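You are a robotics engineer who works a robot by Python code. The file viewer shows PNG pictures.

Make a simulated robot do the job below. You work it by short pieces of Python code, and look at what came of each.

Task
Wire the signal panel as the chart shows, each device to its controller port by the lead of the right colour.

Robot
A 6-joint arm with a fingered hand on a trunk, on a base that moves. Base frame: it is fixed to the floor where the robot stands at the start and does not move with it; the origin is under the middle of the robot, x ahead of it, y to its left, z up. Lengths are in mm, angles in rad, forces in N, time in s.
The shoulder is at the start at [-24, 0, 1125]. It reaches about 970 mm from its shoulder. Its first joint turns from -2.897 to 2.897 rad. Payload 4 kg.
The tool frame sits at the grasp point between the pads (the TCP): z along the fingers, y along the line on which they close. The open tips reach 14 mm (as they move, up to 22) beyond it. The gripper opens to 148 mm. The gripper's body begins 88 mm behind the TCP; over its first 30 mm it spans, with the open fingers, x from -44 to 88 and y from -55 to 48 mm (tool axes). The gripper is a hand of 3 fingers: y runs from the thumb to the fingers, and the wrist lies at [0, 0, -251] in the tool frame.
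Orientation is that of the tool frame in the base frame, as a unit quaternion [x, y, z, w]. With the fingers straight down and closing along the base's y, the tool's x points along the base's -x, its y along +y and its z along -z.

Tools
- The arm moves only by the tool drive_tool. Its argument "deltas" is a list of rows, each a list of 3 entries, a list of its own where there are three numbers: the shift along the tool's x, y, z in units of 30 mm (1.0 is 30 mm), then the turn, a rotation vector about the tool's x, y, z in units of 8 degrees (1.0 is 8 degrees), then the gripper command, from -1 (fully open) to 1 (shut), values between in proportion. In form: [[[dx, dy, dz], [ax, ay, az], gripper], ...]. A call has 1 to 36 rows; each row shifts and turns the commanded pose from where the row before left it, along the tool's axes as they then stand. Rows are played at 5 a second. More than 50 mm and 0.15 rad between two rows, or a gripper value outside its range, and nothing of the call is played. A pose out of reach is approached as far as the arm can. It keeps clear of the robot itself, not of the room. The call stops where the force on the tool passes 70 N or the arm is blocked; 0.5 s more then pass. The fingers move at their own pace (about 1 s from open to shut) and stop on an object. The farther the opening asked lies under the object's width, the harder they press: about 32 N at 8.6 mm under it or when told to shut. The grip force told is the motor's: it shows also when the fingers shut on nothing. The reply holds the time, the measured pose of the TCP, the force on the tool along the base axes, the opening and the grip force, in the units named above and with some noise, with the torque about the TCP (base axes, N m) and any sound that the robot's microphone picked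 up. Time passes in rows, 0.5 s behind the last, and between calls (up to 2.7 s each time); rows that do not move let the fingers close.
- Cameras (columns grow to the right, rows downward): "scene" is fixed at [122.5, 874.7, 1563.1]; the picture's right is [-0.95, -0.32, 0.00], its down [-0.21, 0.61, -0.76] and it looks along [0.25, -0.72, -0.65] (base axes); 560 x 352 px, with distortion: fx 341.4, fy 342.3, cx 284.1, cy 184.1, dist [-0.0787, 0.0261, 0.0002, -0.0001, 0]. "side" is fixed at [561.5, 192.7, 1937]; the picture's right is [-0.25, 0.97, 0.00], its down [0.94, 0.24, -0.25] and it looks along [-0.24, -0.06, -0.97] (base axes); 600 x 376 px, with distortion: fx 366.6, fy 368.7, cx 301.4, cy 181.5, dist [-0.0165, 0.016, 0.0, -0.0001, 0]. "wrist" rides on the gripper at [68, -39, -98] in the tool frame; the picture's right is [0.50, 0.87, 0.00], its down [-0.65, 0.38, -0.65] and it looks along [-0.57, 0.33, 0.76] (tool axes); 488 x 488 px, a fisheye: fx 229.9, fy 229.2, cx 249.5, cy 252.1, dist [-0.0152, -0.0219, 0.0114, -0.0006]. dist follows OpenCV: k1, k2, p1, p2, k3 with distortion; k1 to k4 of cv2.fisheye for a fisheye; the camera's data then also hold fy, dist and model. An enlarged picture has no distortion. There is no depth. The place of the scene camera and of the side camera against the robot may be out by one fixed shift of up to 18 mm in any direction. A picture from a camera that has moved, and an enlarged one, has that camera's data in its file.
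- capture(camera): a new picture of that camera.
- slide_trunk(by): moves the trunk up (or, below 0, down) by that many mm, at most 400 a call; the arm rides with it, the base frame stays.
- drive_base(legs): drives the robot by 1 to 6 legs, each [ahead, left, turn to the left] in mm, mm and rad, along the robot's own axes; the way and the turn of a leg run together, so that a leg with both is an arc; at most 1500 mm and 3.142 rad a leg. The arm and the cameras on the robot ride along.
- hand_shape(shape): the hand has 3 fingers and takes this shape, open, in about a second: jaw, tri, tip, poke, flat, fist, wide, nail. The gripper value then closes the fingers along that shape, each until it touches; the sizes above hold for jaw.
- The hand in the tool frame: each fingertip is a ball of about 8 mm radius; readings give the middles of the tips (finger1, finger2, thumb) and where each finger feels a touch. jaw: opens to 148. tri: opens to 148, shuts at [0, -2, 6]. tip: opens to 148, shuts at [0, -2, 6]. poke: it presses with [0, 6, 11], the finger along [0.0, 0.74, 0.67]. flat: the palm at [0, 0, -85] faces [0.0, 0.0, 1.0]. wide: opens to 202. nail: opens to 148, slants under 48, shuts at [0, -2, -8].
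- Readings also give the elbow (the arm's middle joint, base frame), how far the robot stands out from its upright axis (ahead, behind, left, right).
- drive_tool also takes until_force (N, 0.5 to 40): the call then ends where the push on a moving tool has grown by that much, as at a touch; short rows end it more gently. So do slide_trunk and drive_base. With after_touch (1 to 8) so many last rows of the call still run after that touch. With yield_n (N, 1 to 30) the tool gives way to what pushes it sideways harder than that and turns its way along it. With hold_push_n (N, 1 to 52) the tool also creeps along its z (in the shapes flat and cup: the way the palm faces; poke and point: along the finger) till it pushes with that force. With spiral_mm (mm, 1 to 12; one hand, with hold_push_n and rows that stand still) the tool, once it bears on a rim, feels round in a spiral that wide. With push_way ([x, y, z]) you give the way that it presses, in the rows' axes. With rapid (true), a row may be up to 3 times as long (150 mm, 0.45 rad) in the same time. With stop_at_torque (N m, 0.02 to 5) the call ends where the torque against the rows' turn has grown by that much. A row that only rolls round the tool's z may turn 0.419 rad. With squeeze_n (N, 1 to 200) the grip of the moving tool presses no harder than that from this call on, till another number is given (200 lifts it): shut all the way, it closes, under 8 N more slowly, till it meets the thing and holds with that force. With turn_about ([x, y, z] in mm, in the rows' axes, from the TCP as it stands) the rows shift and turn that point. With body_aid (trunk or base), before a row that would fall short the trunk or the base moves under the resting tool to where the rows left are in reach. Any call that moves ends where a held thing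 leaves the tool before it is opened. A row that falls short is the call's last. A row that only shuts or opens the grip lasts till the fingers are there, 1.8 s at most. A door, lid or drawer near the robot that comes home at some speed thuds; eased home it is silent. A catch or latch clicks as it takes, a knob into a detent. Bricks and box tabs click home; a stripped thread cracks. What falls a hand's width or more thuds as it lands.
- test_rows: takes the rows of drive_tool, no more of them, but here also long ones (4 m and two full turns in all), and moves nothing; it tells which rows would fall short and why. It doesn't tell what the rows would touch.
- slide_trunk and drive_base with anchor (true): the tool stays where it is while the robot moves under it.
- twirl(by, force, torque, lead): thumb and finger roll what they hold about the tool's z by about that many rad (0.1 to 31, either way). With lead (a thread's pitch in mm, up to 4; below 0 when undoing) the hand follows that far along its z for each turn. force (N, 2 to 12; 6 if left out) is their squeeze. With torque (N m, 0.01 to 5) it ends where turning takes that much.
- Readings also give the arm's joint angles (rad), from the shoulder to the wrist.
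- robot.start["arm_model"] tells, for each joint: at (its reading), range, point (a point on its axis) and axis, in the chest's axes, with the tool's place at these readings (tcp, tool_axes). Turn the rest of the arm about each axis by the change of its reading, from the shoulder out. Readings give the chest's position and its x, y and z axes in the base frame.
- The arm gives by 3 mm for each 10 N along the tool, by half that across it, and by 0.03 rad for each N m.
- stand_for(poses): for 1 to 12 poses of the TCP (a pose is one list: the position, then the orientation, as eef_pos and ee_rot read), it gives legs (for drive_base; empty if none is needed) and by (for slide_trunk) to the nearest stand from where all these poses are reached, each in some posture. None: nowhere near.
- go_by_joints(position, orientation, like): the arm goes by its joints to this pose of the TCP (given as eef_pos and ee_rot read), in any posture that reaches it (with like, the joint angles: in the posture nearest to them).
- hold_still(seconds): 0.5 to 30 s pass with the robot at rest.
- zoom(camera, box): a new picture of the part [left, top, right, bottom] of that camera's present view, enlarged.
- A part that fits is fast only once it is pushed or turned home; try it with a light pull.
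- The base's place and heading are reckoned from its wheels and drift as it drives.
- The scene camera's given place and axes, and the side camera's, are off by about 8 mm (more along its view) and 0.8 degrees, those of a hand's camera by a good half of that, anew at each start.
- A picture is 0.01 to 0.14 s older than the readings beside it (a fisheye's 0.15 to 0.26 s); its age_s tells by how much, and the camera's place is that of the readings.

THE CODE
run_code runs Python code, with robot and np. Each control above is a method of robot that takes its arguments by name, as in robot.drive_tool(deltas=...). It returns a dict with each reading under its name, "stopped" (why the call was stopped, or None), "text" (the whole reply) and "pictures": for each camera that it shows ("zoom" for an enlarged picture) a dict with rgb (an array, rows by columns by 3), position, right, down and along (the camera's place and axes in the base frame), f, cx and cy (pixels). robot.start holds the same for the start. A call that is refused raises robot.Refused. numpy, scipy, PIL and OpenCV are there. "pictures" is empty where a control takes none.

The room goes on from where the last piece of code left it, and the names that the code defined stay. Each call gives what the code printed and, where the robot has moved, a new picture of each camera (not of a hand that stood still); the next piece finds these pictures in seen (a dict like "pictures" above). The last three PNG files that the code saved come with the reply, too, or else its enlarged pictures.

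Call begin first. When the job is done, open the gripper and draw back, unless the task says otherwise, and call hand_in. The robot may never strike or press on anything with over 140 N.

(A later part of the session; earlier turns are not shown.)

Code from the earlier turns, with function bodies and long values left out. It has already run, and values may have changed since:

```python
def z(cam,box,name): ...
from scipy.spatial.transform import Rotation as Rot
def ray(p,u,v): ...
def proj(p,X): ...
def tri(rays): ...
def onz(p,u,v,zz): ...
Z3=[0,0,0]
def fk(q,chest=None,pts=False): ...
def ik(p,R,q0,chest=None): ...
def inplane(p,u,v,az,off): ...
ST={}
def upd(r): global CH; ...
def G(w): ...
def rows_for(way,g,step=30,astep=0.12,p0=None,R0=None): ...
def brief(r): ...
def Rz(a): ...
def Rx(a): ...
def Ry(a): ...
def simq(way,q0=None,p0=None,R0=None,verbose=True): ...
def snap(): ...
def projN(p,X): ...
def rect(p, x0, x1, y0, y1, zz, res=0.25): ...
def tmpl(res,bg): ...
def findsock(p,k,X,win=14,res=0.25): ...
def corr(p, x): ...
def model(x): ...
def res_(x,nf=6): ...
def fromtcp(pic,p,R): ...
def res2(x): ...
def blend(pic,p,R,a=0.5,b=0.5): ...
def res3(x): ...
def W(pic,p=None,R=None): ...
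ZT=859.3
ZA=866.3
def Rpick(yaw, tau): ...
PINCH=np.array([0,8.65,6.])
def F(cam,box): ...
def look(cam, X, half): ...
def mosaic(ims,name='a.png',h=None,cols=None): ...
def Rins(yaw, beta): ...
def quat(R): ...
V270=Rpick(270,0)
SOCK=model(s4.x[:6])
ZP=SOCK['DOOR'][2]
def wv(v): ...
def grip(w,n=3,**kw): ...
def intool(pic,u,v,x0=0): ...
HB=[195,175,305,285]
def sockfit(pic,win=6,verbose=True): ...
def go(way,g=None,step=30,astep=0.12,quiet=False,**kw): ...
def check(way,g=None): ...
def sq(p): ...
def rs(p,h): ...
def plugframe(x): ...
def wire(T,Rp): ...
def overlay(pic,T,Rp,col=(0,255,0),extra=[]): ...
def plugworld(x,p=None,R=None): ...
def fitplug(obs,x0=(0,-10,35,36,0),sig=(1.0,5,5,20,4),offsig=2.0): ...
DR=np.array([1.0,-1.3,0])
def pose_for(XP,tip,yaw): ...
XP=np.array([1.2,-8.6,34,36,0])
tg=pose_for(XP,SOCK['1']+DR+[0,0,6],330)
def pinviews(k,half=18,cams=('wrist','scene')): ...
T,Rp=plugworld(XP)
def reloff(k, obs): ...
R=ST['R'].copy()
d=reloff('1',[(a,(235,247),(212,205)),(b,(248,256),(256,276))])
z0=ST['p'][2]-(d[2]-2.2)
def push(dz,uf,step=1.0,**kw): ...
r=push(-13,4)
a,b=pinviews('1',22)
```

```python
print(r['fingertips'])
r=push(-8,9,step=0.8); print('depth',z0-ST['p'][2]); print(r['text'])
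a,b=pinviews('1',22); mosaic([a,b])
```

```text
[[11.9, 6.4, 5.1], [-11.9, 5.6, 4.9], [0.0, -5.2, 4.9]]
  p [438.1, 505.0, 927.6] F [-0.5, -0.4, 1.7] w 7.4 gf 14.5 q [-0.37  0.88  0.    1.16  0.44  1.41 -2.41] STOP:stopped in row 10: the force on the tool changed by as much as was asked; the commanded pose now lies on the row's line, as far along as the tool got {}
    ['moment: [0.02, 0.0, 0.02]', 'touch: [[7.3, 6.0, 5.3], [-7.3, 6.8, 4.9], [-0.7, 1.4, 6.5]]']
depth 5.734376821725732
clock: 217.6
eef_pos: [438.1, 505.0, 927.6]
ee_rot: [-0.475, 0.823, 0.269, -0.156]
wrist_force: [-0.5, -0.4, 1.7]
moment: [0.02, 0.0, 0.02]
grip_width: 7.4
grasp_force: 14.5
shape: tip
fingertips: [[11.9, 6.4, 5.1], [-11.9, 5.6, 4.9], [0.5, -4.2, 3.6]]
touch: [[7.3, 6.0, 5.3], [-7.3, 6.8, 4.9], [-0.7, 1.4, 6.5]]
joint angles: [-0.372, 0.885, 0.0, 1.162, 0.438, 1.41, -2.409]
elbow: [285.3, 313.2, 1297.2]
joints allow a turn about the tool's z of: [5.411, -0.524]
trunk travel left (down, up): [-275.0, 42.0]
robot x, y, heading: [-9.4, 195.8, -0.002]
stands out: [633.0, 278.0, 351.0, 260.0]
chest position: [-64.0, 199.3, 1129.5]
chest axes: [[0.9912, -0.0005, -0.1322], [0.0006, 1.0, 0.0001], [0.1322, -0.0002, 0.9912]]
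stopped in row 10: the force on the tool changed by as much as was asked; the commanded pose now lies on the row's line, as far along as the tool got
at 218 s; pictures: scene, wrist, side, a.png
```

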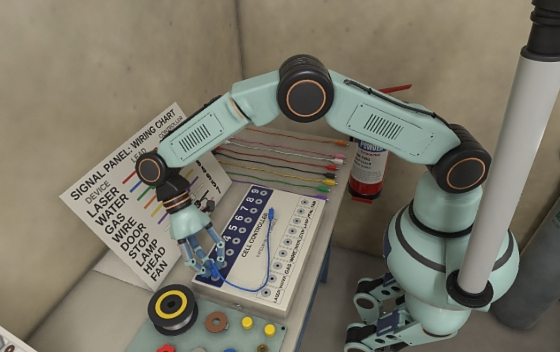

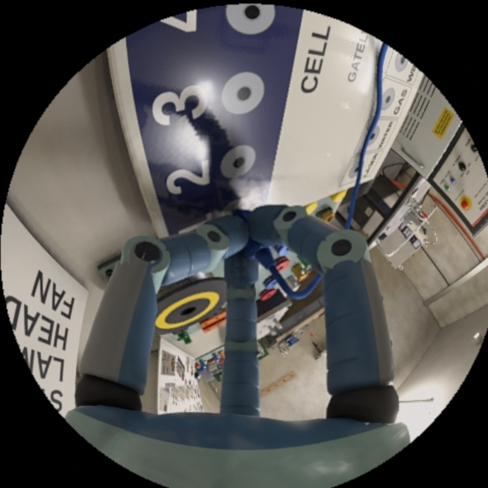

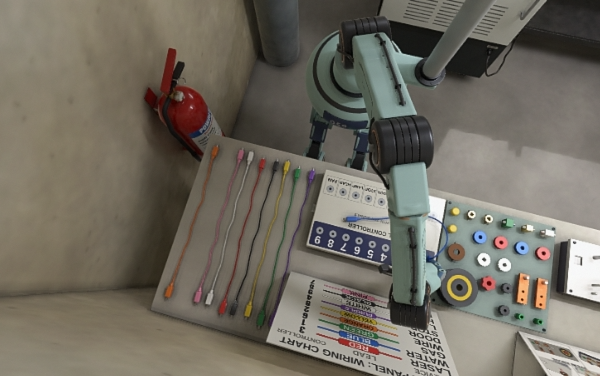

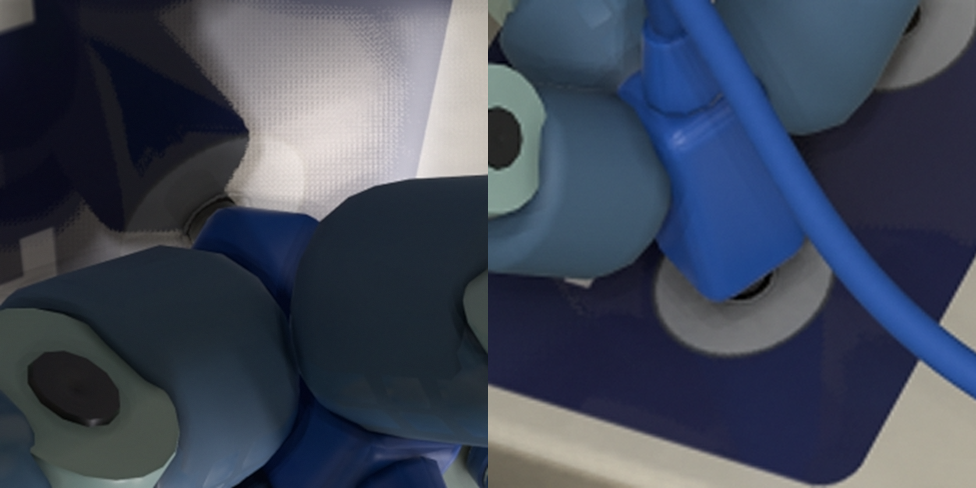

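```python
def press(n,rows=8,**kw):
    r=upd(robot.drive_tool(deltas=[[Z3,Z3,ST['g']]]*rows,hold_push_n=n,push_way=wv([0,0,-1]),**kw)); brief(r)
    ex=[l for l in r['text'].split('\n') if not l.startswith(('clock','eef','ee_','wrist_f','mean','grip_','grasp','shape','joint','elbow','trunk','robot','stands','chest'))]; print('   ',ex)
    return r
r=grip(0,3,squeeze_n=28)
r=press(14,8); print('depth',z0-ST['p'][2])
a,b=pinviews('1',22); mosaic([a,b])
```

```text
p [438.3, 503.8, 926.7] F [0.82, -0.3, 2.18] w 7.5 gf 28.0 q [-0.37  0.88  0.    1.17  0.44  1.4  -2.41]  {}
  tips [[12.1, 5.6, 4.2], [-11.3, 6.1, 5.1], [0.4, -2.2, 2.4]] touch [[7.1, 5.9, 4.5], [-7.2, 5.7, 4.2], [0.7, 2.1, 6.2]]
  p [438.3, 504.5, 922.8] F [1.26, -0.7, 9.85] w 8.3 gf 28.7 q [-0.37  0.89  0.    1.16  0.44  1.4  -2.41]  {'heard': 'snap'}
    ['moment: [0.03, 0.07, 0.02]', 'fingertips: [[12.1, 5.6, 4.2], [-11.3, 6.1, 5.1], [0.4, -2.2, 2.4]]', 'touch: [[7.2, 6.1, 4.9], [-6.9, 5.4, 5.1], [-0.4, 2.2, 6.1]]', 'heard: snap']
depth 10.5343768217258
at 221 s; pictures: scene, wrist, side, a.png
```

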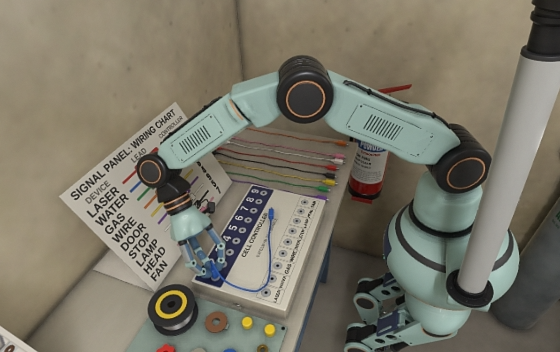

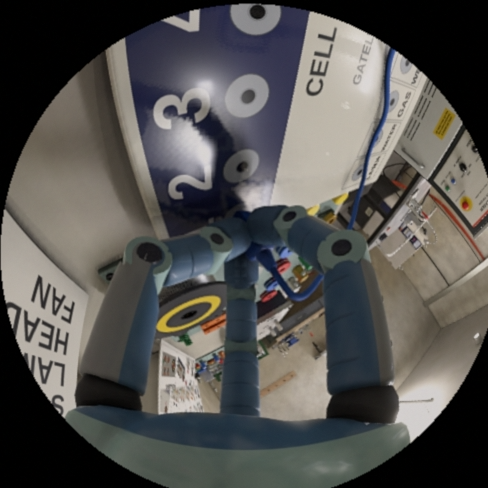

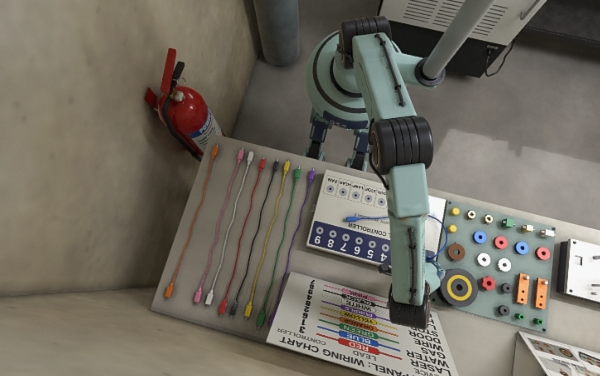

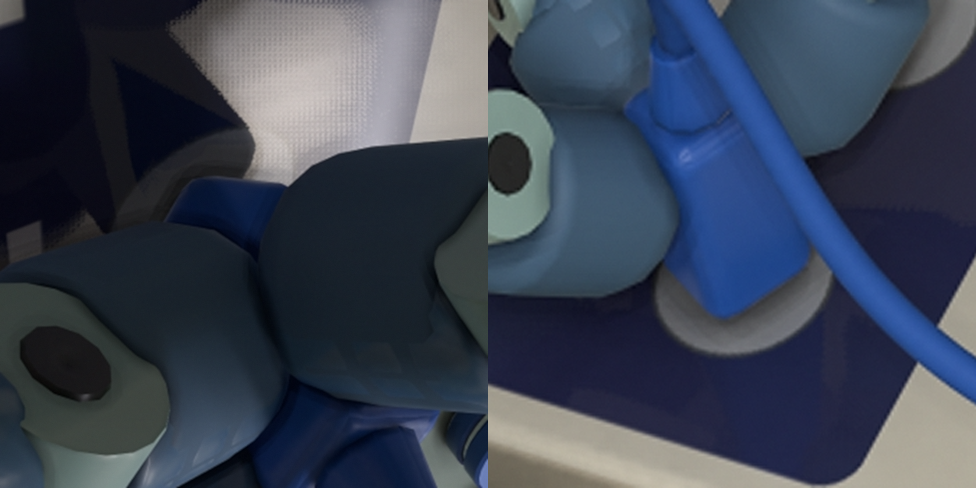

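```python
r=go([(ST['p']+[0,0,0.3],ST['R'])],quiet=True)
r=upd(robot.hold_still(seconds=0.5)); brief(r)
r=push(5,4,step=0.6)
def release(w=27,back=60):
    r=grip(w,3)
    R=ST['R'].copy()
    r=go([(ST['p']-R[:,2]*25,R)],step=5,quiet=True)
    r=go([(ST['p']-R[:,2]*(back-25)+[0,0,30],R)],step=15)
    return r
r=release()
b=look('scene',SOCK['1']+[0,0,20],40); mosaic([b])
```

```text
p [438.0, 504.6, 922.5] F [2.12, -0.65, 8.57] w 8.3 gf 28.0 q [-0.37  0.89  0.    1.17  0.44  1.4  -2.41]  {}
  p [437.2, 504.5, 923.5] F [0.5, -0.2, -0.7] w 8.3 gf 28.3 q [-0.37  0.89  0.    1.17  0.44  1.4  -2.41]  {}
    ['moment: [-0.03, -0.03, 0.03]', 'touch: [[6.8, 6.2, 5.1], [-6.4, 5.6, 3.9], [-0.4, 0.5, 5.9]]']
  p [436.2, 504.6, 924.4] F [-0.2, 0.03, 1.01] w 26.1 gf 0.1 q [-0.37  0.89  0.    1.17  0.44  1.4  -2.41]  {}
  tips [[18.9, 11.6, 6.3], [-18.6, 10.2, 6.3], [0.5, -19.9, 5.4]] touch [None, None, [0.5, -21.6, 14.4]]
  p [467.3, 486.6, 1003.4] F [-0.1, 0.8, 0.7] w 26.1 gf 0.1 q [-0.34  0.85  0.    0.99  0.42  1.61 -2.35]  {}
at 228 s; pictures: scene, wrist, side, a.png
```

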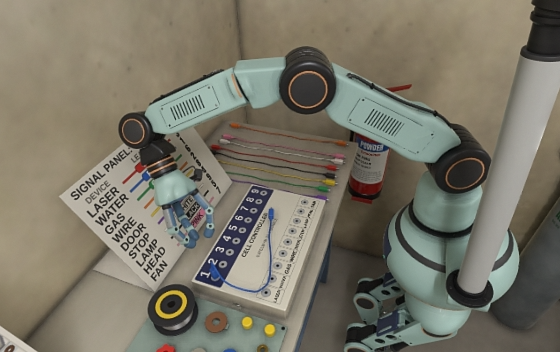

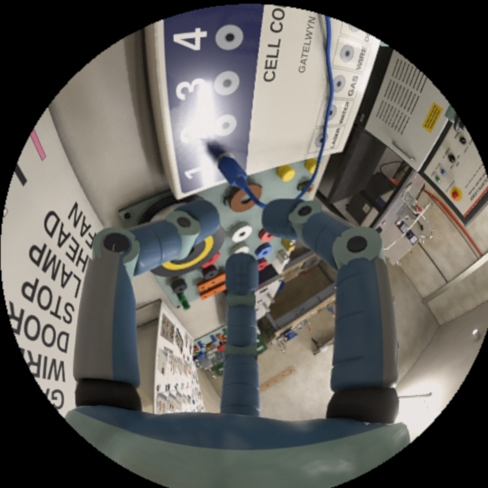

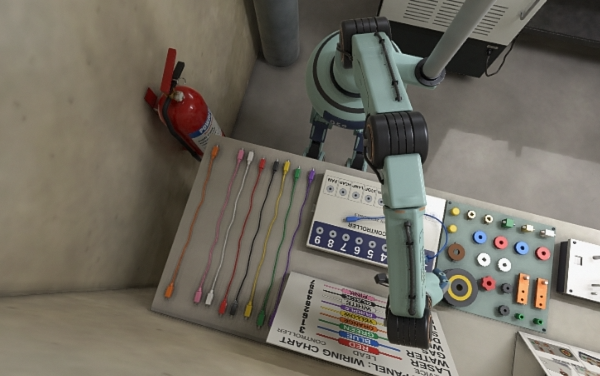

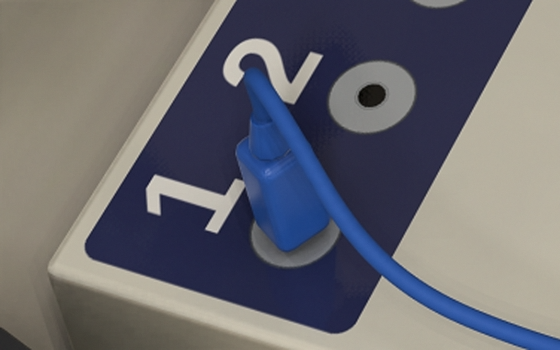

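```python
def topview(pic,c,half,zz,res=0.2,grid=10):
    im=rect(pic,c[0]-half,c[0]+half,c[1]-half,c[1]+half,zz,res).copy()
    return im
def tv2w(c,half,u,v,res=0.2): return np.array([c[0]+half-v*res,c[1]+half-u*res])
cB=np.array([362,280,ZP+7])
c=look('side',cB,50); b=look('scene',cB,50)
mosaic([topview(c,cB,45,ZP+7),topview(b,cB,45,ZP+7)])
```

```text
at 228 s; pictures: a.png
```

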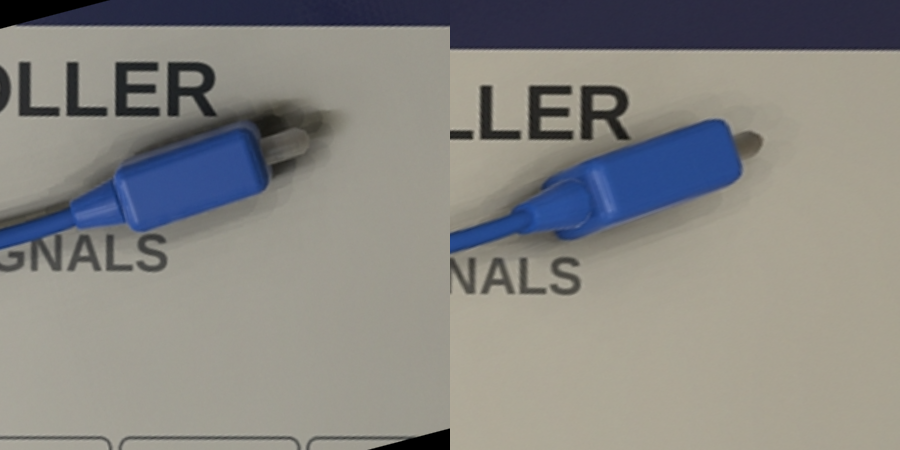

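```python
DR=np.array([0,-1.0,0])
def pickpose(tip,yaw,zs,tau=48,back=33.3):
    d=np.array([np.cos(np.radians(yaw)),np.sin(np.radians(yaw)),0]); R=Rpick(yaw,tau)
    return np.array([tip[0],tip[1],zs+9.6])-d*back+DR-R@PINCH,R
def plugfrom(c,half,uv_tip,uv_end,res=0.2):
    t=tv2w(c,half,*uv_tip,res); e=tv2w(c,half,*uv_end,res); d=t-e; yaw=np.degrees(np.arctan2(d[1],d[0]))%360
    print('plug tip',t,'yaw',round(yaw,1),'len',round(np.linalg.norm(d),1)); return (t+e)/2+d/np.linalg.norm(d)*24.5,yaw
def descend(p,R,w=26):
    r=go([(p+[0,0,14],R)],G(w),step=10,quiet=True)
    r=go([(p+[0,0,10],R)],step=4,quiet=True)
    r=go([(p+[0,0,-7],R)],step=1.5,until_force=2.5,quiet=True)
    print('  down: off',ST['p']-p,'touch',r.get('touch')); return r
def closeon(sq_=15):
    g=G(0); ST['g']=g
    r=upd(robot.drive_tool(deltas=[[Z3,Z3,G(17)]]*2,hold_push_n=2,push_way=wv([0,0,-1]),squeeze_n=sq_))
    r=grip(0,4,hold_push_n=2,push_way=wv([0,0,-1]),squeeze_n=sq_)
    if r['stopped'] : r=grip(0,4,hold_push_n=2,push_way=wv([0,0,-1]),squeeze_n=sq_)
    return r
tip,yaw=plugfrom(cB,45,(309,140),(72,215))
p,R=pickpose(tip,yaw,ZP)
way=[([420,420,1060],Rins(310,10)),(p+[0,0,110],Rpick(yaw,30)),(p+[0,0,35],R)]
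if check(way):
    r=go(way,G(26)); r=descend(p,R)
a=F('wrist',HB); b=sq(look('scene',p,50)); c=sq(look('side',p,50)); mosaic([a,b,c],h=400)
```

```text
plug tip [379.  263.2] yaw 287.6 len 49.7
  p [372.1, 291.0, 952.4] F [1.3, 0.0, 0.5] w 26.0 gf 0.1 q [-0.66  0.51  0.    2.05 -0.98  1.13 -0.47]  {}
  p [368.6, 293.0, 919.5] F [0.8, -0.5, 0.8] w 25.8 gf 0.1 q [-0.66  0.58  0.    2.04 -1.    1.09 -0.4 ] STOP:stopped in row 9: the force on the tool changed by as much as was asked; the commanded pose now lies on the row's line, as far along as the tool got {}
  down: off [-0.65 -0.02 -0.75] touch [[19.3, 16.3, 11.9], [-14.7, 14.9, 15.0], None]
at 235 s; pictures: scene, wrist, side, a.png
```

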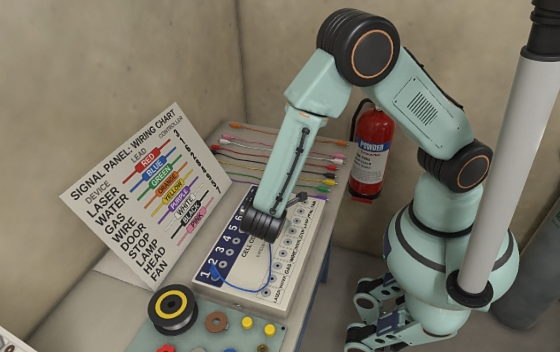

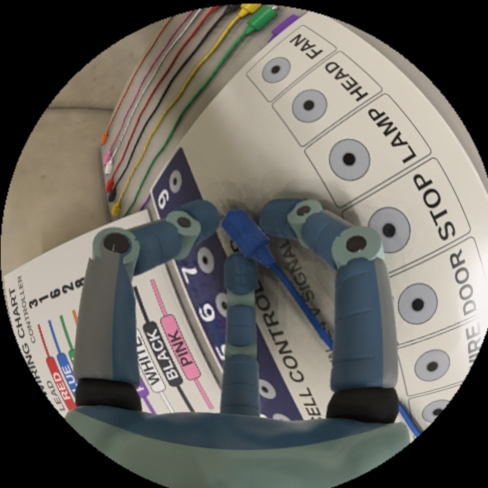

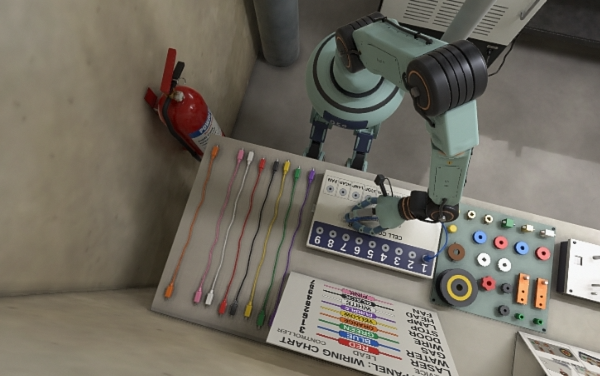

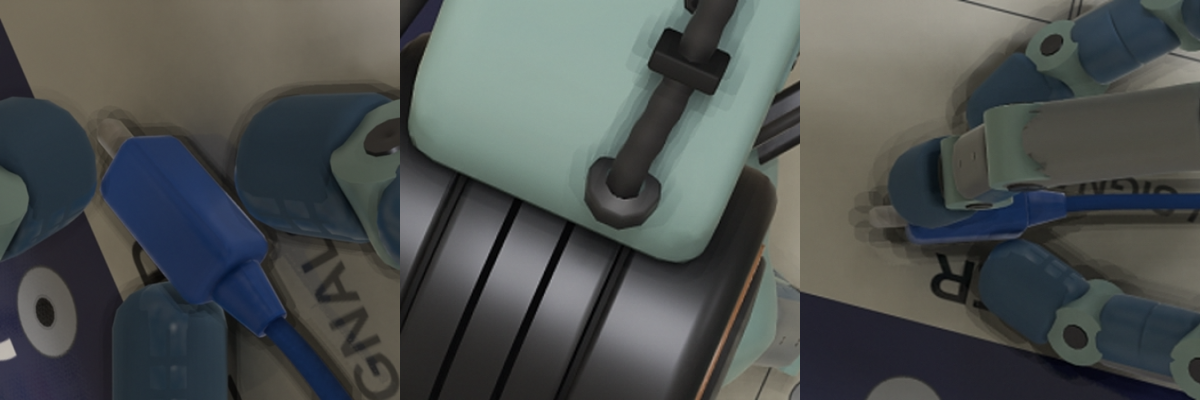

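```python
r=closeon()
r=go([(ST['p']+[0,0,25],R)],step=4,quiet=True)
r=go([(ST['p']+[0,0,45],R)],step=12)
print(r['fingertips'],r.get('touch'))
a=F('wrist',HB); mosaic([a,overlay(a,*plugworld(XP))])
```

```text
p [368.3, 292.1, 919.4] F [0.36, -0.5, 2.58] w 7.6 gf 15.5 q [-0.66  0.59  0.    2.04 -1.    1.09 -0.4 ]  {}
  tips [[12.9, 5.6, 5.5], [-12.5, 5.7, 5.2], [-0.4, -5.2, 4.3]] touch [[6.5, 5.4, 5.0], [-7.4, 5.7, 5.3], [0.2, -1.1, 7.4]]
  p [367.6, 292.2, 988.4] F [-1.0, -0.8, -0.5] w 7.8 gf 10.4 q [-0.67  0.43  0.    2.05 -0.94  1.18 -0.54]  {}
[[12.3, 6.6, 5.2], [-12.2, 7.0, 5.2], [0.5, -5.1, 4.6]] [[7.8, 7.0, 5.0], [-6.9, 6.2, 5.8], [-0.3, -0.5, 7.6]]
at 243 s; pictures: scene, wrist, side, a.png
```

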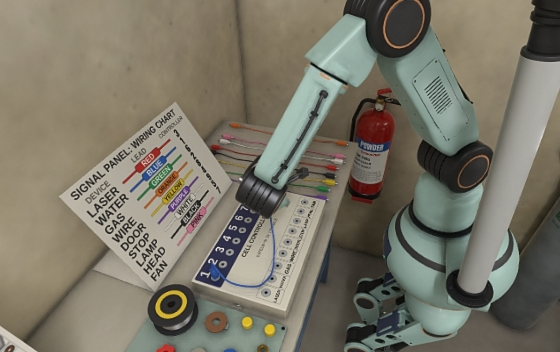

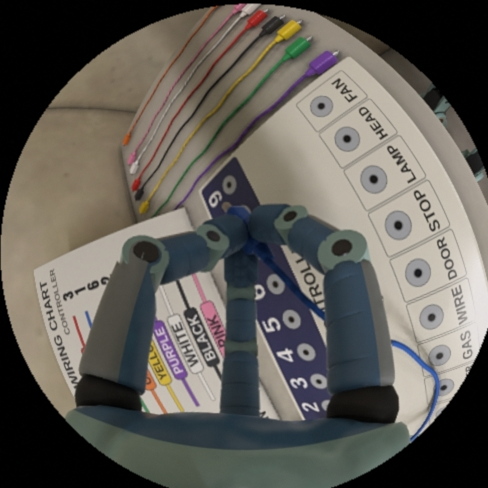

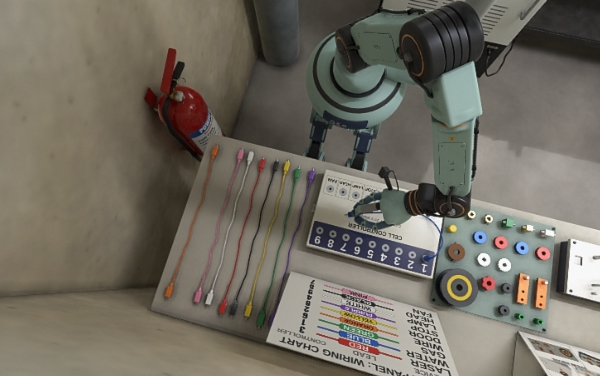

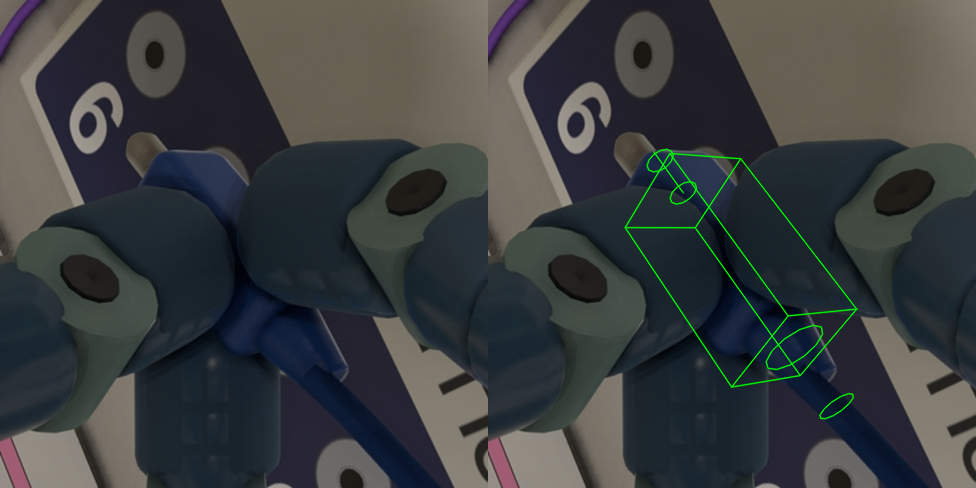

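```python
XP=np.array([0.5,-12,35,41,0])
tg=pose_for(XP,SOCK['WATER']+DR+[0,0,25],272)
way=[([365,380,1100],Rpick(280,5)),([370,560,1100],Rins(275,25)),([360,570,1020],Rins(272,41)),tg]
simq(way)
if check(way): r=go(way,step=18,astep=0.1)
r=upd(robot.hold_still(seconds=1))
def plugviews(half=40):
    T,Rp=plugworld(XP); cc=T-Rp[:,2]*20
    return F('wrist',HB),rs(sq(look('scene',cc,half)),488),rs(sq(look('side',cc,half)),488)
a,b,c=plugviews(); mosaic([a,b,c])
```

```text
sim [ 365.  380. 1100.] [-0.51  0.11  1.84 -0.16  1.11 -1.16] 0.0
  sim [ 370.  560. 1100.] [-0.59  0.24  1.73  0.4   0.89 -1.31] 0.0
  sim [ 360.  570. 1020.] [-0.49  0.33  1.99  1.07  0.67 -1.99] 0.0
  sim [301.31 458.64 959.5 ] [-0.28  0.29  2.33  1.32  0.68 -2.52] 0.0
  p [301.3, 457.2, 958.9] F [-0.6, 0.5, -0.4] w 8.0 gf 10.2 q [-0.28  0.29  0.    2.33  1.3   0.68 -2.51]  {}
at 251 s; pictures: scene, wrist, side, a.png
```

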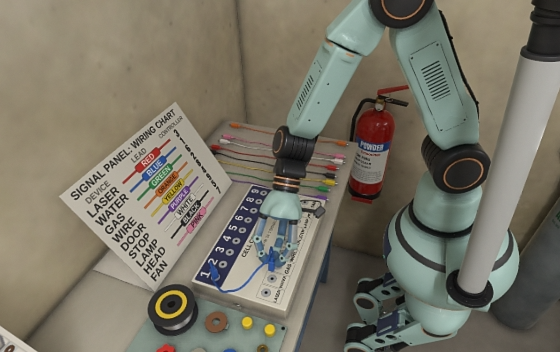

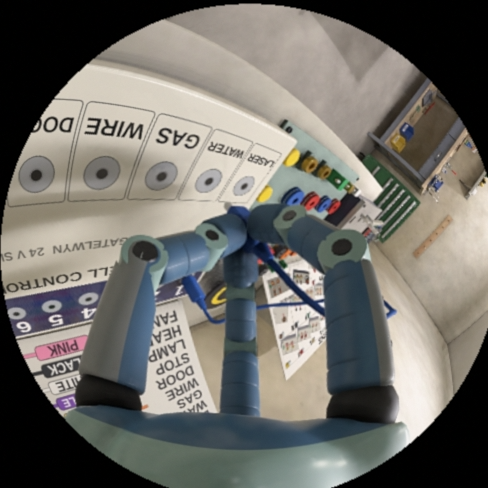

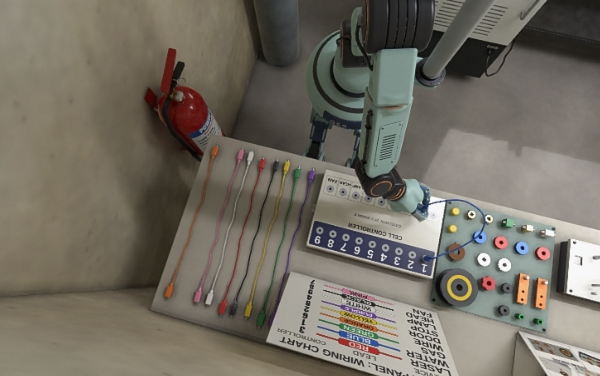

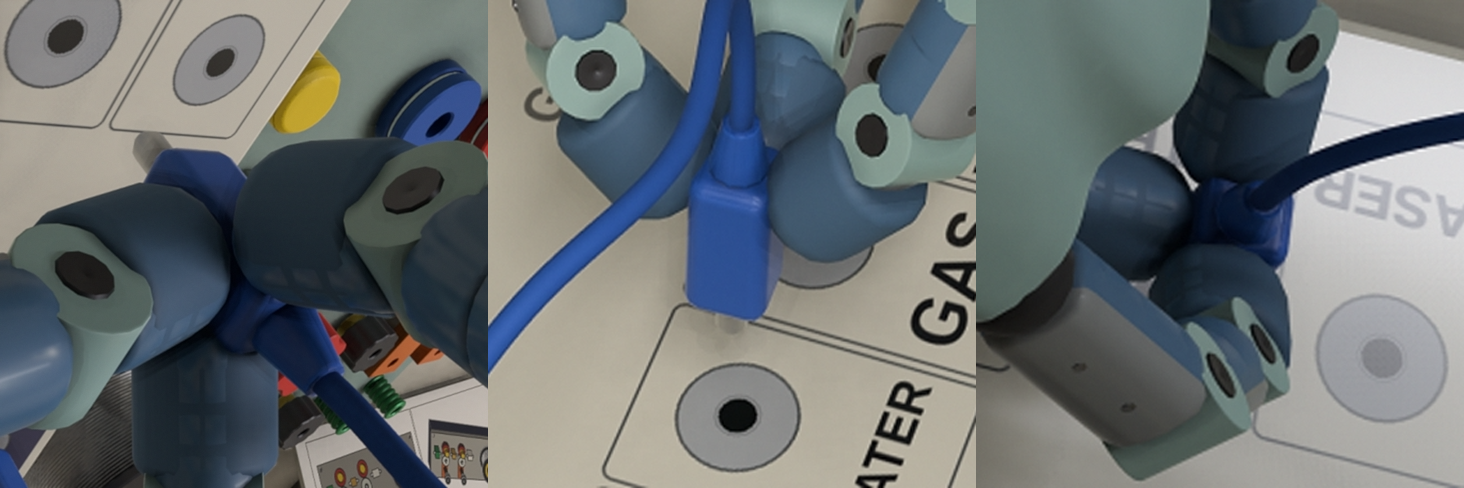

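```python
XP,off=fitplug([(a,2.2,152,150,2),(a,49,328,378,2),(b,2.2,243,322,2),(b,39,249,175,3),(b,49,252,130,3),(c,49,288,197,3),(c,39,269,212,4)])
print(plugworld(XP))
def hover(k,yaw,h=5):
    tg=pose_for(XP,SOCK[k]+DR+[0,0,h],yaw)
    r=go([tg],step=6,astep=0.05,quiet=True); r=upd(robot.hold_still(seconds=0.5))
    a,b=pinviews(k); mosaic([a,b]); return a,b
a,b=hover('WATER',272)
```

```text
plug [ -0.27 -10.48  36.29  35.71  -2.63  -0.29  -0.06  -1.67] res [-0.13 -0.04  0.09 -0.09  0.15  0.22  0.45 -0.81  0.11  0.09 -0.12  0.34  0.66  0.53 -0.27 -0.1   0.26 -0.01 -0.66 -0.14 -0.03 -0.84]
(array([300.78, 473.16, 924.62]), array([[-1.  , -0.04,  0.04],
       [-0.04,  1.  ,  0.09],
       [-0.04,  0.09, -1.  ]]))
at 252 s; pictures: scene, wrist, side, a.png
```

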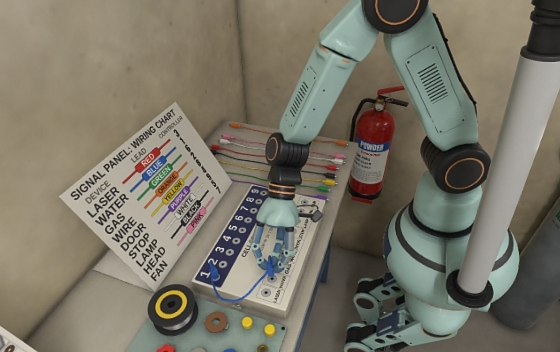

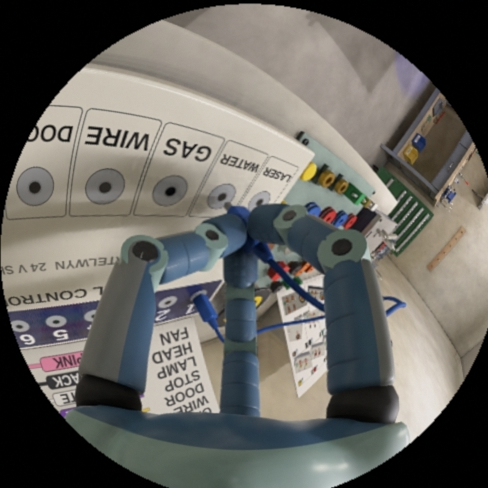

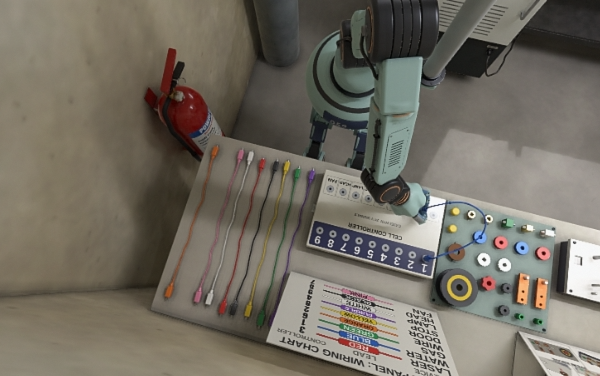

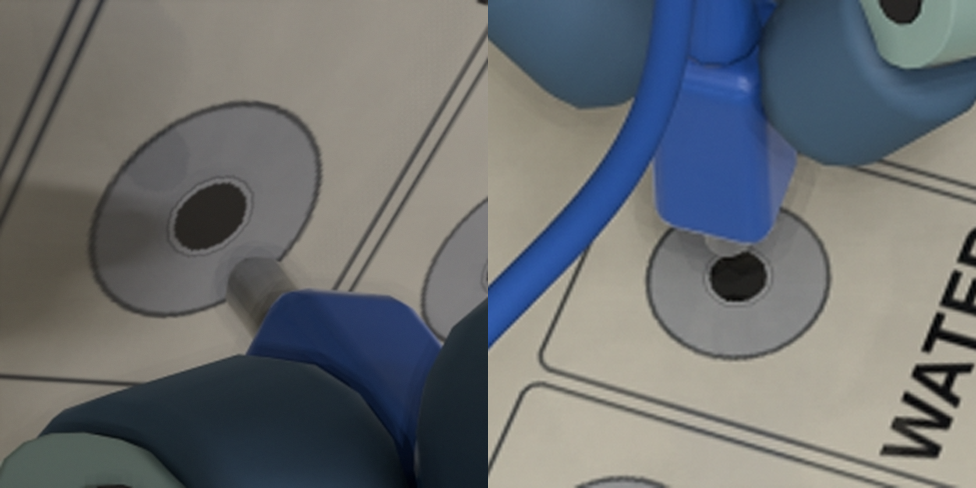

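```python
def insert(k,d,force=14):
    global z0
    R=ST['R'].copy(); z0=ST['p'][2]-(d[2]-2.2)
    r=go([(ST['p']+[-d[0],-d[1],-(d[2]-2.2-2.0)],R)],step=2,quiet=True)
    r=push(-10,4); dep=z0-ST['p'][2]; print('depth',round(dep,1))
    if dep<2.0: print('NOT ENTERED'); return False
    r=upd(robot.drive_tool(deltas=[[Z3,Z3,ST['g']]]*2,squeeze_n=28))
    heard=[]
    for i in range(2):
        r=press(force+3*i,8); print('depth',round(z0-ST['p'][2],1))
        if 'snap' in str(r.get('heard')): return True
    return False
def pulltest():
    z=ST['p'][2]
    r=upd(robot.drive_tool(deltas=[[Z3,Z3,ST['g']]]*7,hold_push_n=2.5,push_way=wv([0,0,1]))); brief(r); print('  pull: rose',round(ST['p'][2]-z,1))
    return r
d=reloff('WATER',[(a,(256,284),(210,216)),(b,(240,235),(250,276))])
ok=insert('WATER',d); print(ok)
if ok: r=pulltest()
a,b=pinviews('WATER',22); mosaic([a,b])
```

```text
hole seen at [-0.04 -0.53]
   hole seen at [-0.41  0.15]
   pin rel [0.77 0.22 7.87] [0.07093570280034114, 0.07093570280030817]
  p [302.5, 458.8, 932.2] F [1.3, 0.6, -0.8] w 7.1 gf 14.9 q [-0.32  0.35  0.    2.29  1.24  0.61 -2.41] STOP:stopped in row 9: the force on the tool changed by as much as was asked; the commanded pose now lies on the row's line, as far along as the tool got {}
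    ['moment: [-0.02, -0.01, 0.01]', 'touch: [[7.6, 5.8, 4.7], [-7.1, 6.0, 5.5], [0.3, 0.8, 6.7]]']
depth 4.9
  p [301.3, 458.1, 925.7] F [0.52, -1.56, 9.0] w 7.4 gf 28.3 q [-0.32  0.36  0.    2.29  1.26  0.61 -2.43]  {}
    ['moment: [0.05, -0.06, 0.0]', 'fingertips: [[12.5, 5.9, 4.4], [-10.9, 7.4, 4.1], [0.0, -1.9, 2.8]]', 'touch: [[7.1, 5.9, 3.9], [-6.8, 7.4, 4.8], [0.0, 1.9, 6.1]]']
depth 11.4
  p [301.7, 457.5, 923.8] F [0.87, -1.34, 13.49] w 7.5 gf 27.7 q [-0.31  0.37  0.    2.29  1.27  0.61 -2.45]  {'heard': 'snap'}
    ['moment: [0.16, -0.03, -0.01]', 'fingertips: [[11.7, 7.1, 4.2], [-10.9, 7.4, 4.1], [-0.6, -0.9, 3.1]]', 'touch: [[6.4, 6.5, 5.1], [-7.8, 8.4, 4.7], [1.0, 3.1, 6.0]]', 'heard: snap']
depth 13.3
True
  p [302.5, 459.6, 925.2] F [0.93, -0.45, -1.95] w 7.4 gf 27.7 q [-0.32  0.36  0.    2.29  1.25  0.6  -2.42]  {}
  pull: rose 1.4
at 262 s; pictures: scene, wrist, side, a.png
```

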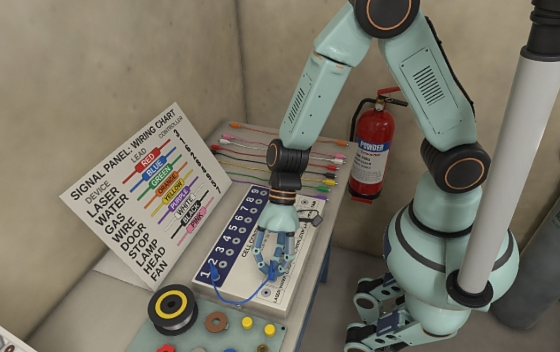

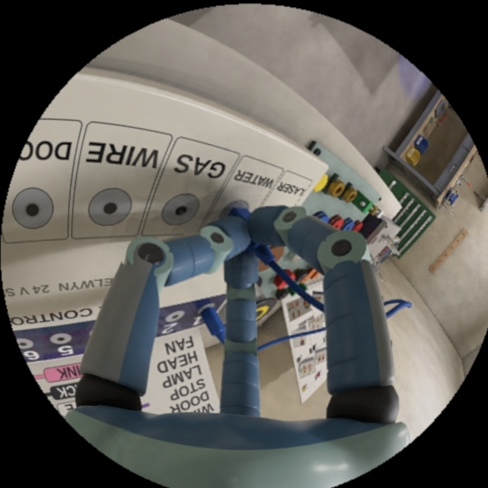

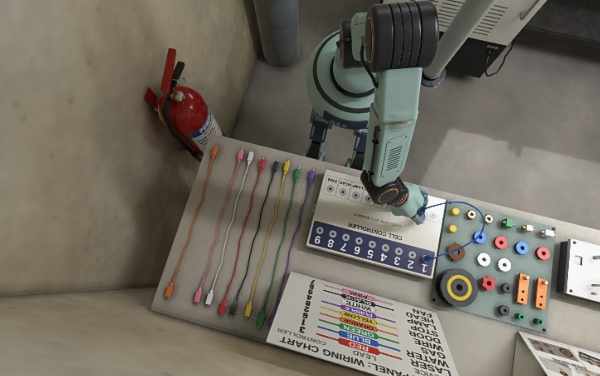

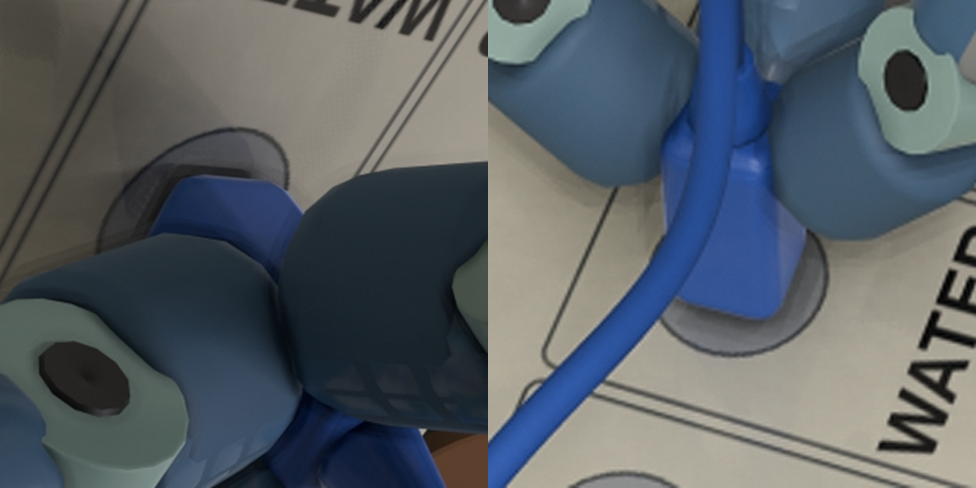

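```python
def release(w=23,back=60):
    R=ST['R'].copy()
    r=grip(w,3,squeeze_n=15)
    r=go([(ST['p']-R[:,2]*25,R)],step=5,quiet=True)
    r=go([(ST['p']-R[:,2]*(back-25)+[0,0,30],R)],step=15)
    return r
r=release()
r=go([([330,380,1080],V270)])
cB=np.array([268,-14,ZA])
c=look('side',cB,70); b=look('scene',[360,500,920],90)
mosaic([topview(c,cB,55,ZA),b],h=550)
```

```text
p [302.3, 459.6, 925.4] F [0.03, -0.44, -0.23] w 22.4 gf 0.0 q [-0.32  0.36  0.    2.29  1.25  0.61 -2.42]  {}
  tips [[16.6, 10.4, 5.7], [-16.9, 10.1, 6.2], [1.0, -18.9, 6.4]] touch None
  p [303.5, 424.5, 1006.3] F [-0.5, 0.0, -0.1] w 22.3 gf 0.0 q [-0.23  0.14  0.    2.28  0.96  0.75 -2.14]  {}
  p [329.5, 378.3, 1078.8] F [0.8, 0.7, 0.6] w 22.3 gf 0.1 q [-0.49  0.04  0.    2.   -0.07  0.99 -1.03]  {}
at 268 s; pictures: scene, wrist, side, a.png
```

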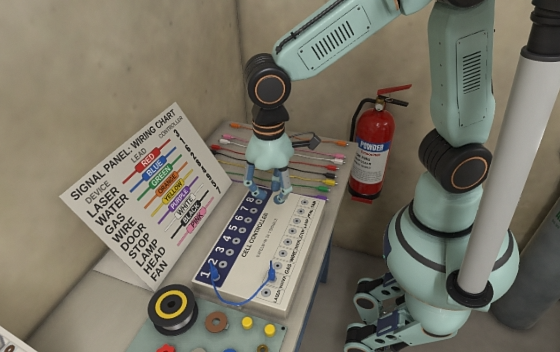

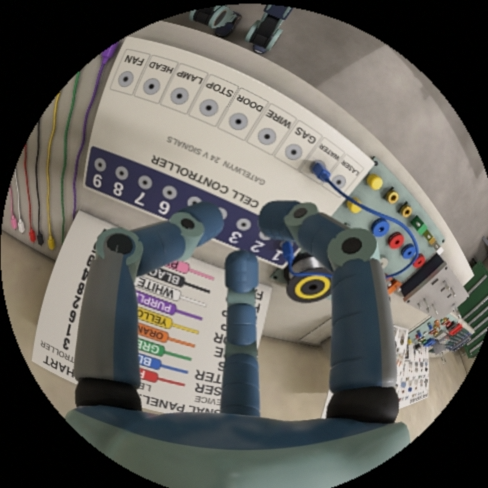

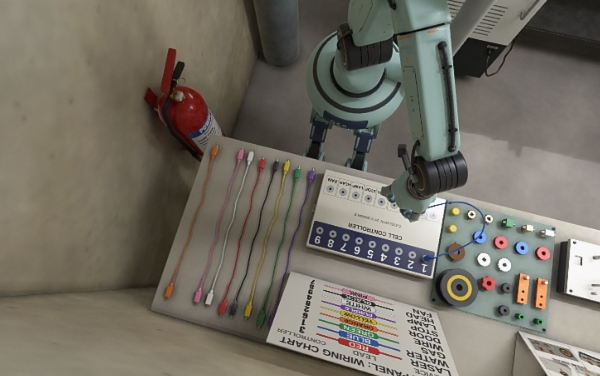

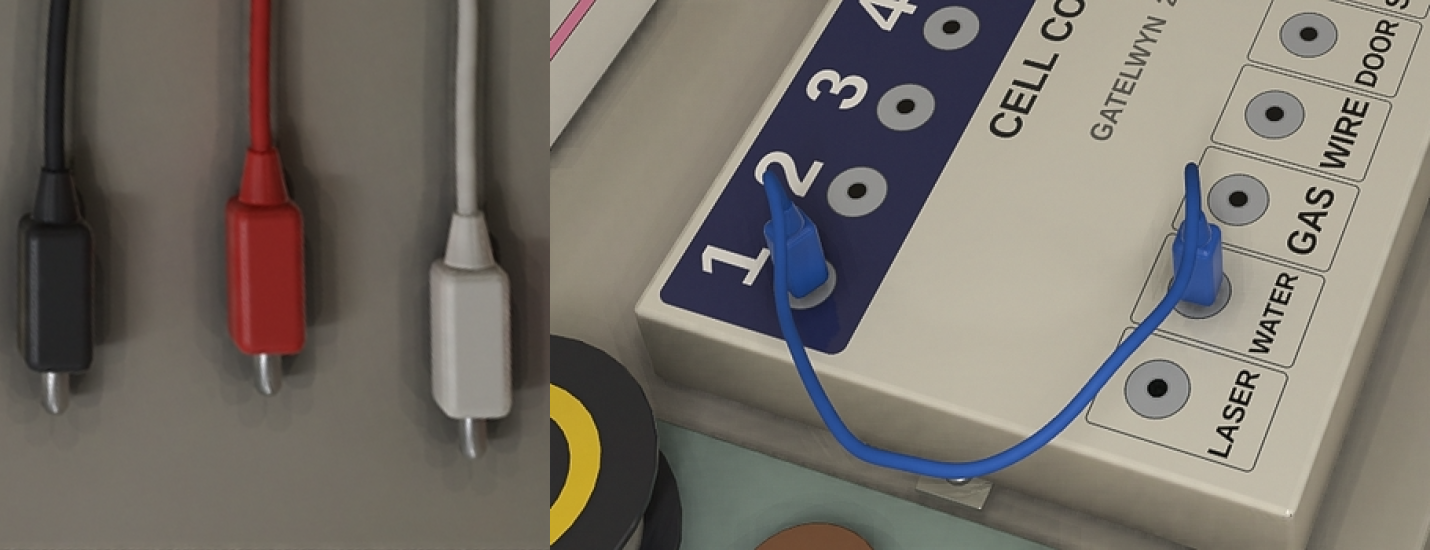

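```python
tip,yaw=plugfrom(cB,55,(267,395),(261,150))
p,R=pickpose(tip,yaw,ZT)
way=[([330,150,1060],Rpick(220,15)),(p+[0,0,110],Rpick(yaw,40)),(p+[0,0,35],R)]
if check(way):
    r=go(way,G(26)); r=descend(p,R)
a=F('wrist',HB); b=sq(look('scene',p,50)); c=sq(look('side',p,50)); mosaic([a,b,c],h=400)
```

```text
plug tip [244.  -12.4] yaw 181.4 len 49.0
  p [279.3, -10.6, 914.6] F [0.7, 0.1, 0.0] w 25.8 gf 0.1 q [ 0.39  0.74  0.    1.66 -0.27  1.41 -0.28]  {}
  p [276.7, -12.7, 879.9] F [-0.6, 0.0, 1.6] w 26.5 gf 0.1 q [ 0.39  0.8   0.    1.66 -0.27  1.35 -0.26] STOP:stopped in row 9: the force on the tool changed by as much as was asked; the commanded pose now lies on the row's line, as far along as the tool got {}
  down: off [ 0.73 -0.08  0.56] touch [[21.0, 16.6, 10.4], [-21.5, 16.9, 11.0], None]
at 275 s; pictures: scene, wrist, side, a.png
```

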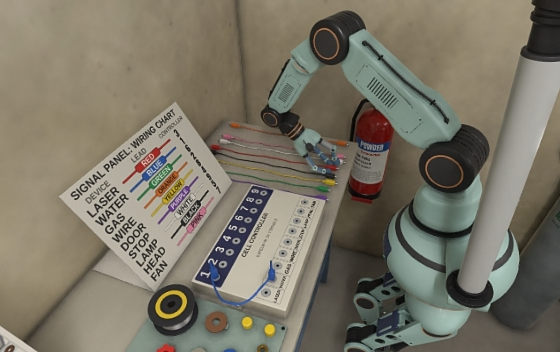

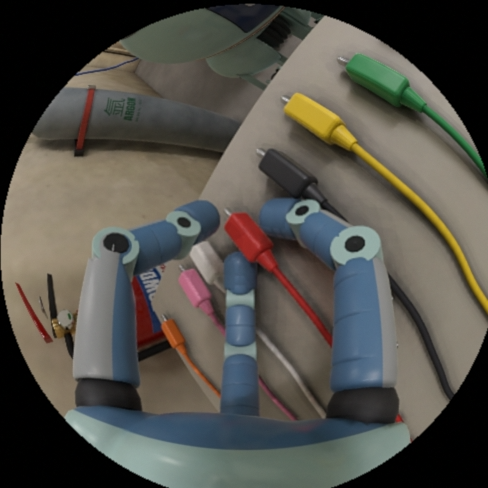

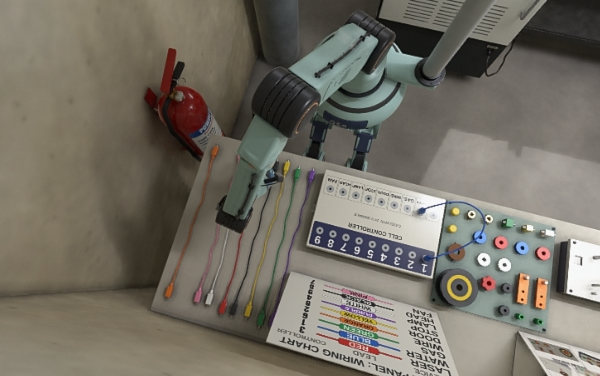

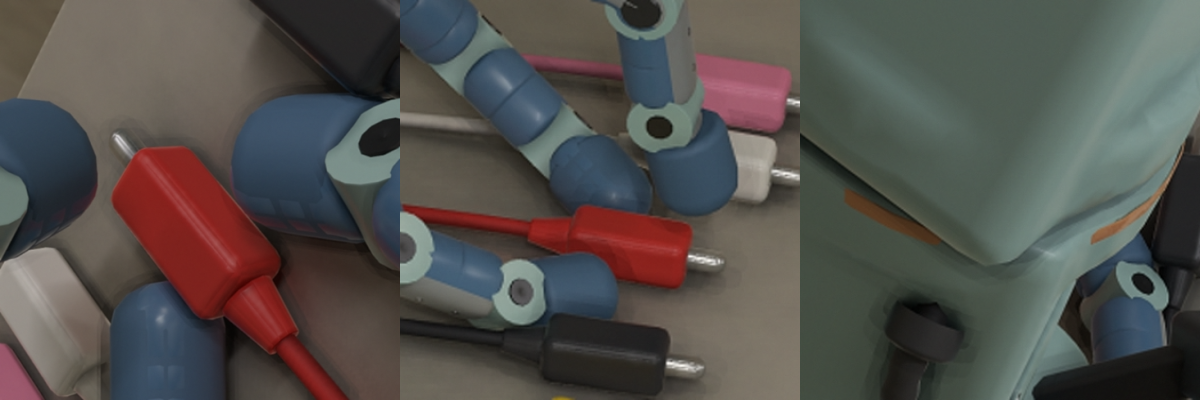

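```python
def liftlead(y,yaw=180):
    R=ST['R'].copy()
    r=go([(ST['p']+[0,0,30],R)],step=4,quiet=True)
    print('  held',r['grip_width'],r['grasp_force'],r.get('touch'))
    if r['stopped'] or not r.get('touch') or r['touch'][0] is None or r['touch'][1] is None: print('GRIP?'); return False
    way=[([320,y,1020],Rpick(yaw,35)),([370,y,1200],Rpick(180,5)),([390,y,1280],Rpick(180,-8)),([390,y,1335],Rpick(180,-12))]
    if not check(way): return False
    r=go(way[:2],step=20,quiet=True); r=go(way[2:],step=10)
    return not r['stopped']
r=closeon()
ok=liftlead(-13)
Rd=Rins(180,8)
way=[([345,120,1335],Rd),([312,245,1320],Rd)]
way2=[([312,245,1270],Rd),([312,295,1235],Rd),([305,400,1150],Rins(180,15)),([280,505,1050],Rins(185,30)),([255,511,965],Rins(185,37))]
if ok and check(way+way2):
    r=go(way,step=12,astep=0.08); r=upd(robot.hold_still(seconds=6))
b=F('scene',[190,100,350,300]); c=F('side',[280,150,400,260])
mosaic([b,c,F('wrist',HB)],h=400)
```

```text
p [276.1, -11.8, 875.3] F [0.01, -0.24, 2.26] w 19.9 gf 14.9 q [ 0.39  0.82  0.    1.65 -0.28  1.35 -0.26]  {}
  tips [[12.3, 3.3, 3.1], [-12.4, 3.5, 3.0], [-0.3, -7.9, 1.2]] touch [[7.6, 2.6, 2.9], [-7.1, 2.2, 2.7], [-0.2, -4.5, 6.1]]
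  held 18.7 15.0 [[7.2, 3.6, 2.7], [-6.9, 2.8, 2.9], [-0.4, -2.3, 4.9]]
  p [391.1, -14.1, 1333.3] F [-0.3, 0.2, 0.4] w 18.3 gf 15.3 q [ 0.6   0.04  0.    1.27  0.18  1.55 -0.57]  {}
CHECK 0.0 would fall short: row 6, 7 (row 6: the arm would meet the robot's body; short by 6.0 mm and 0.017 rad; the last pose is in reach with the trunk moved by -100.0 mm; with body_aid the robot looks for a place from which the rows are in reach) [-1.16 -0.32  1.35 -1.54  0.64 -0.51] [0.53 0.27 2.4  0.16 1.56 2.44]
at 291 s; pictures: scene, wrist, side, a.png
```

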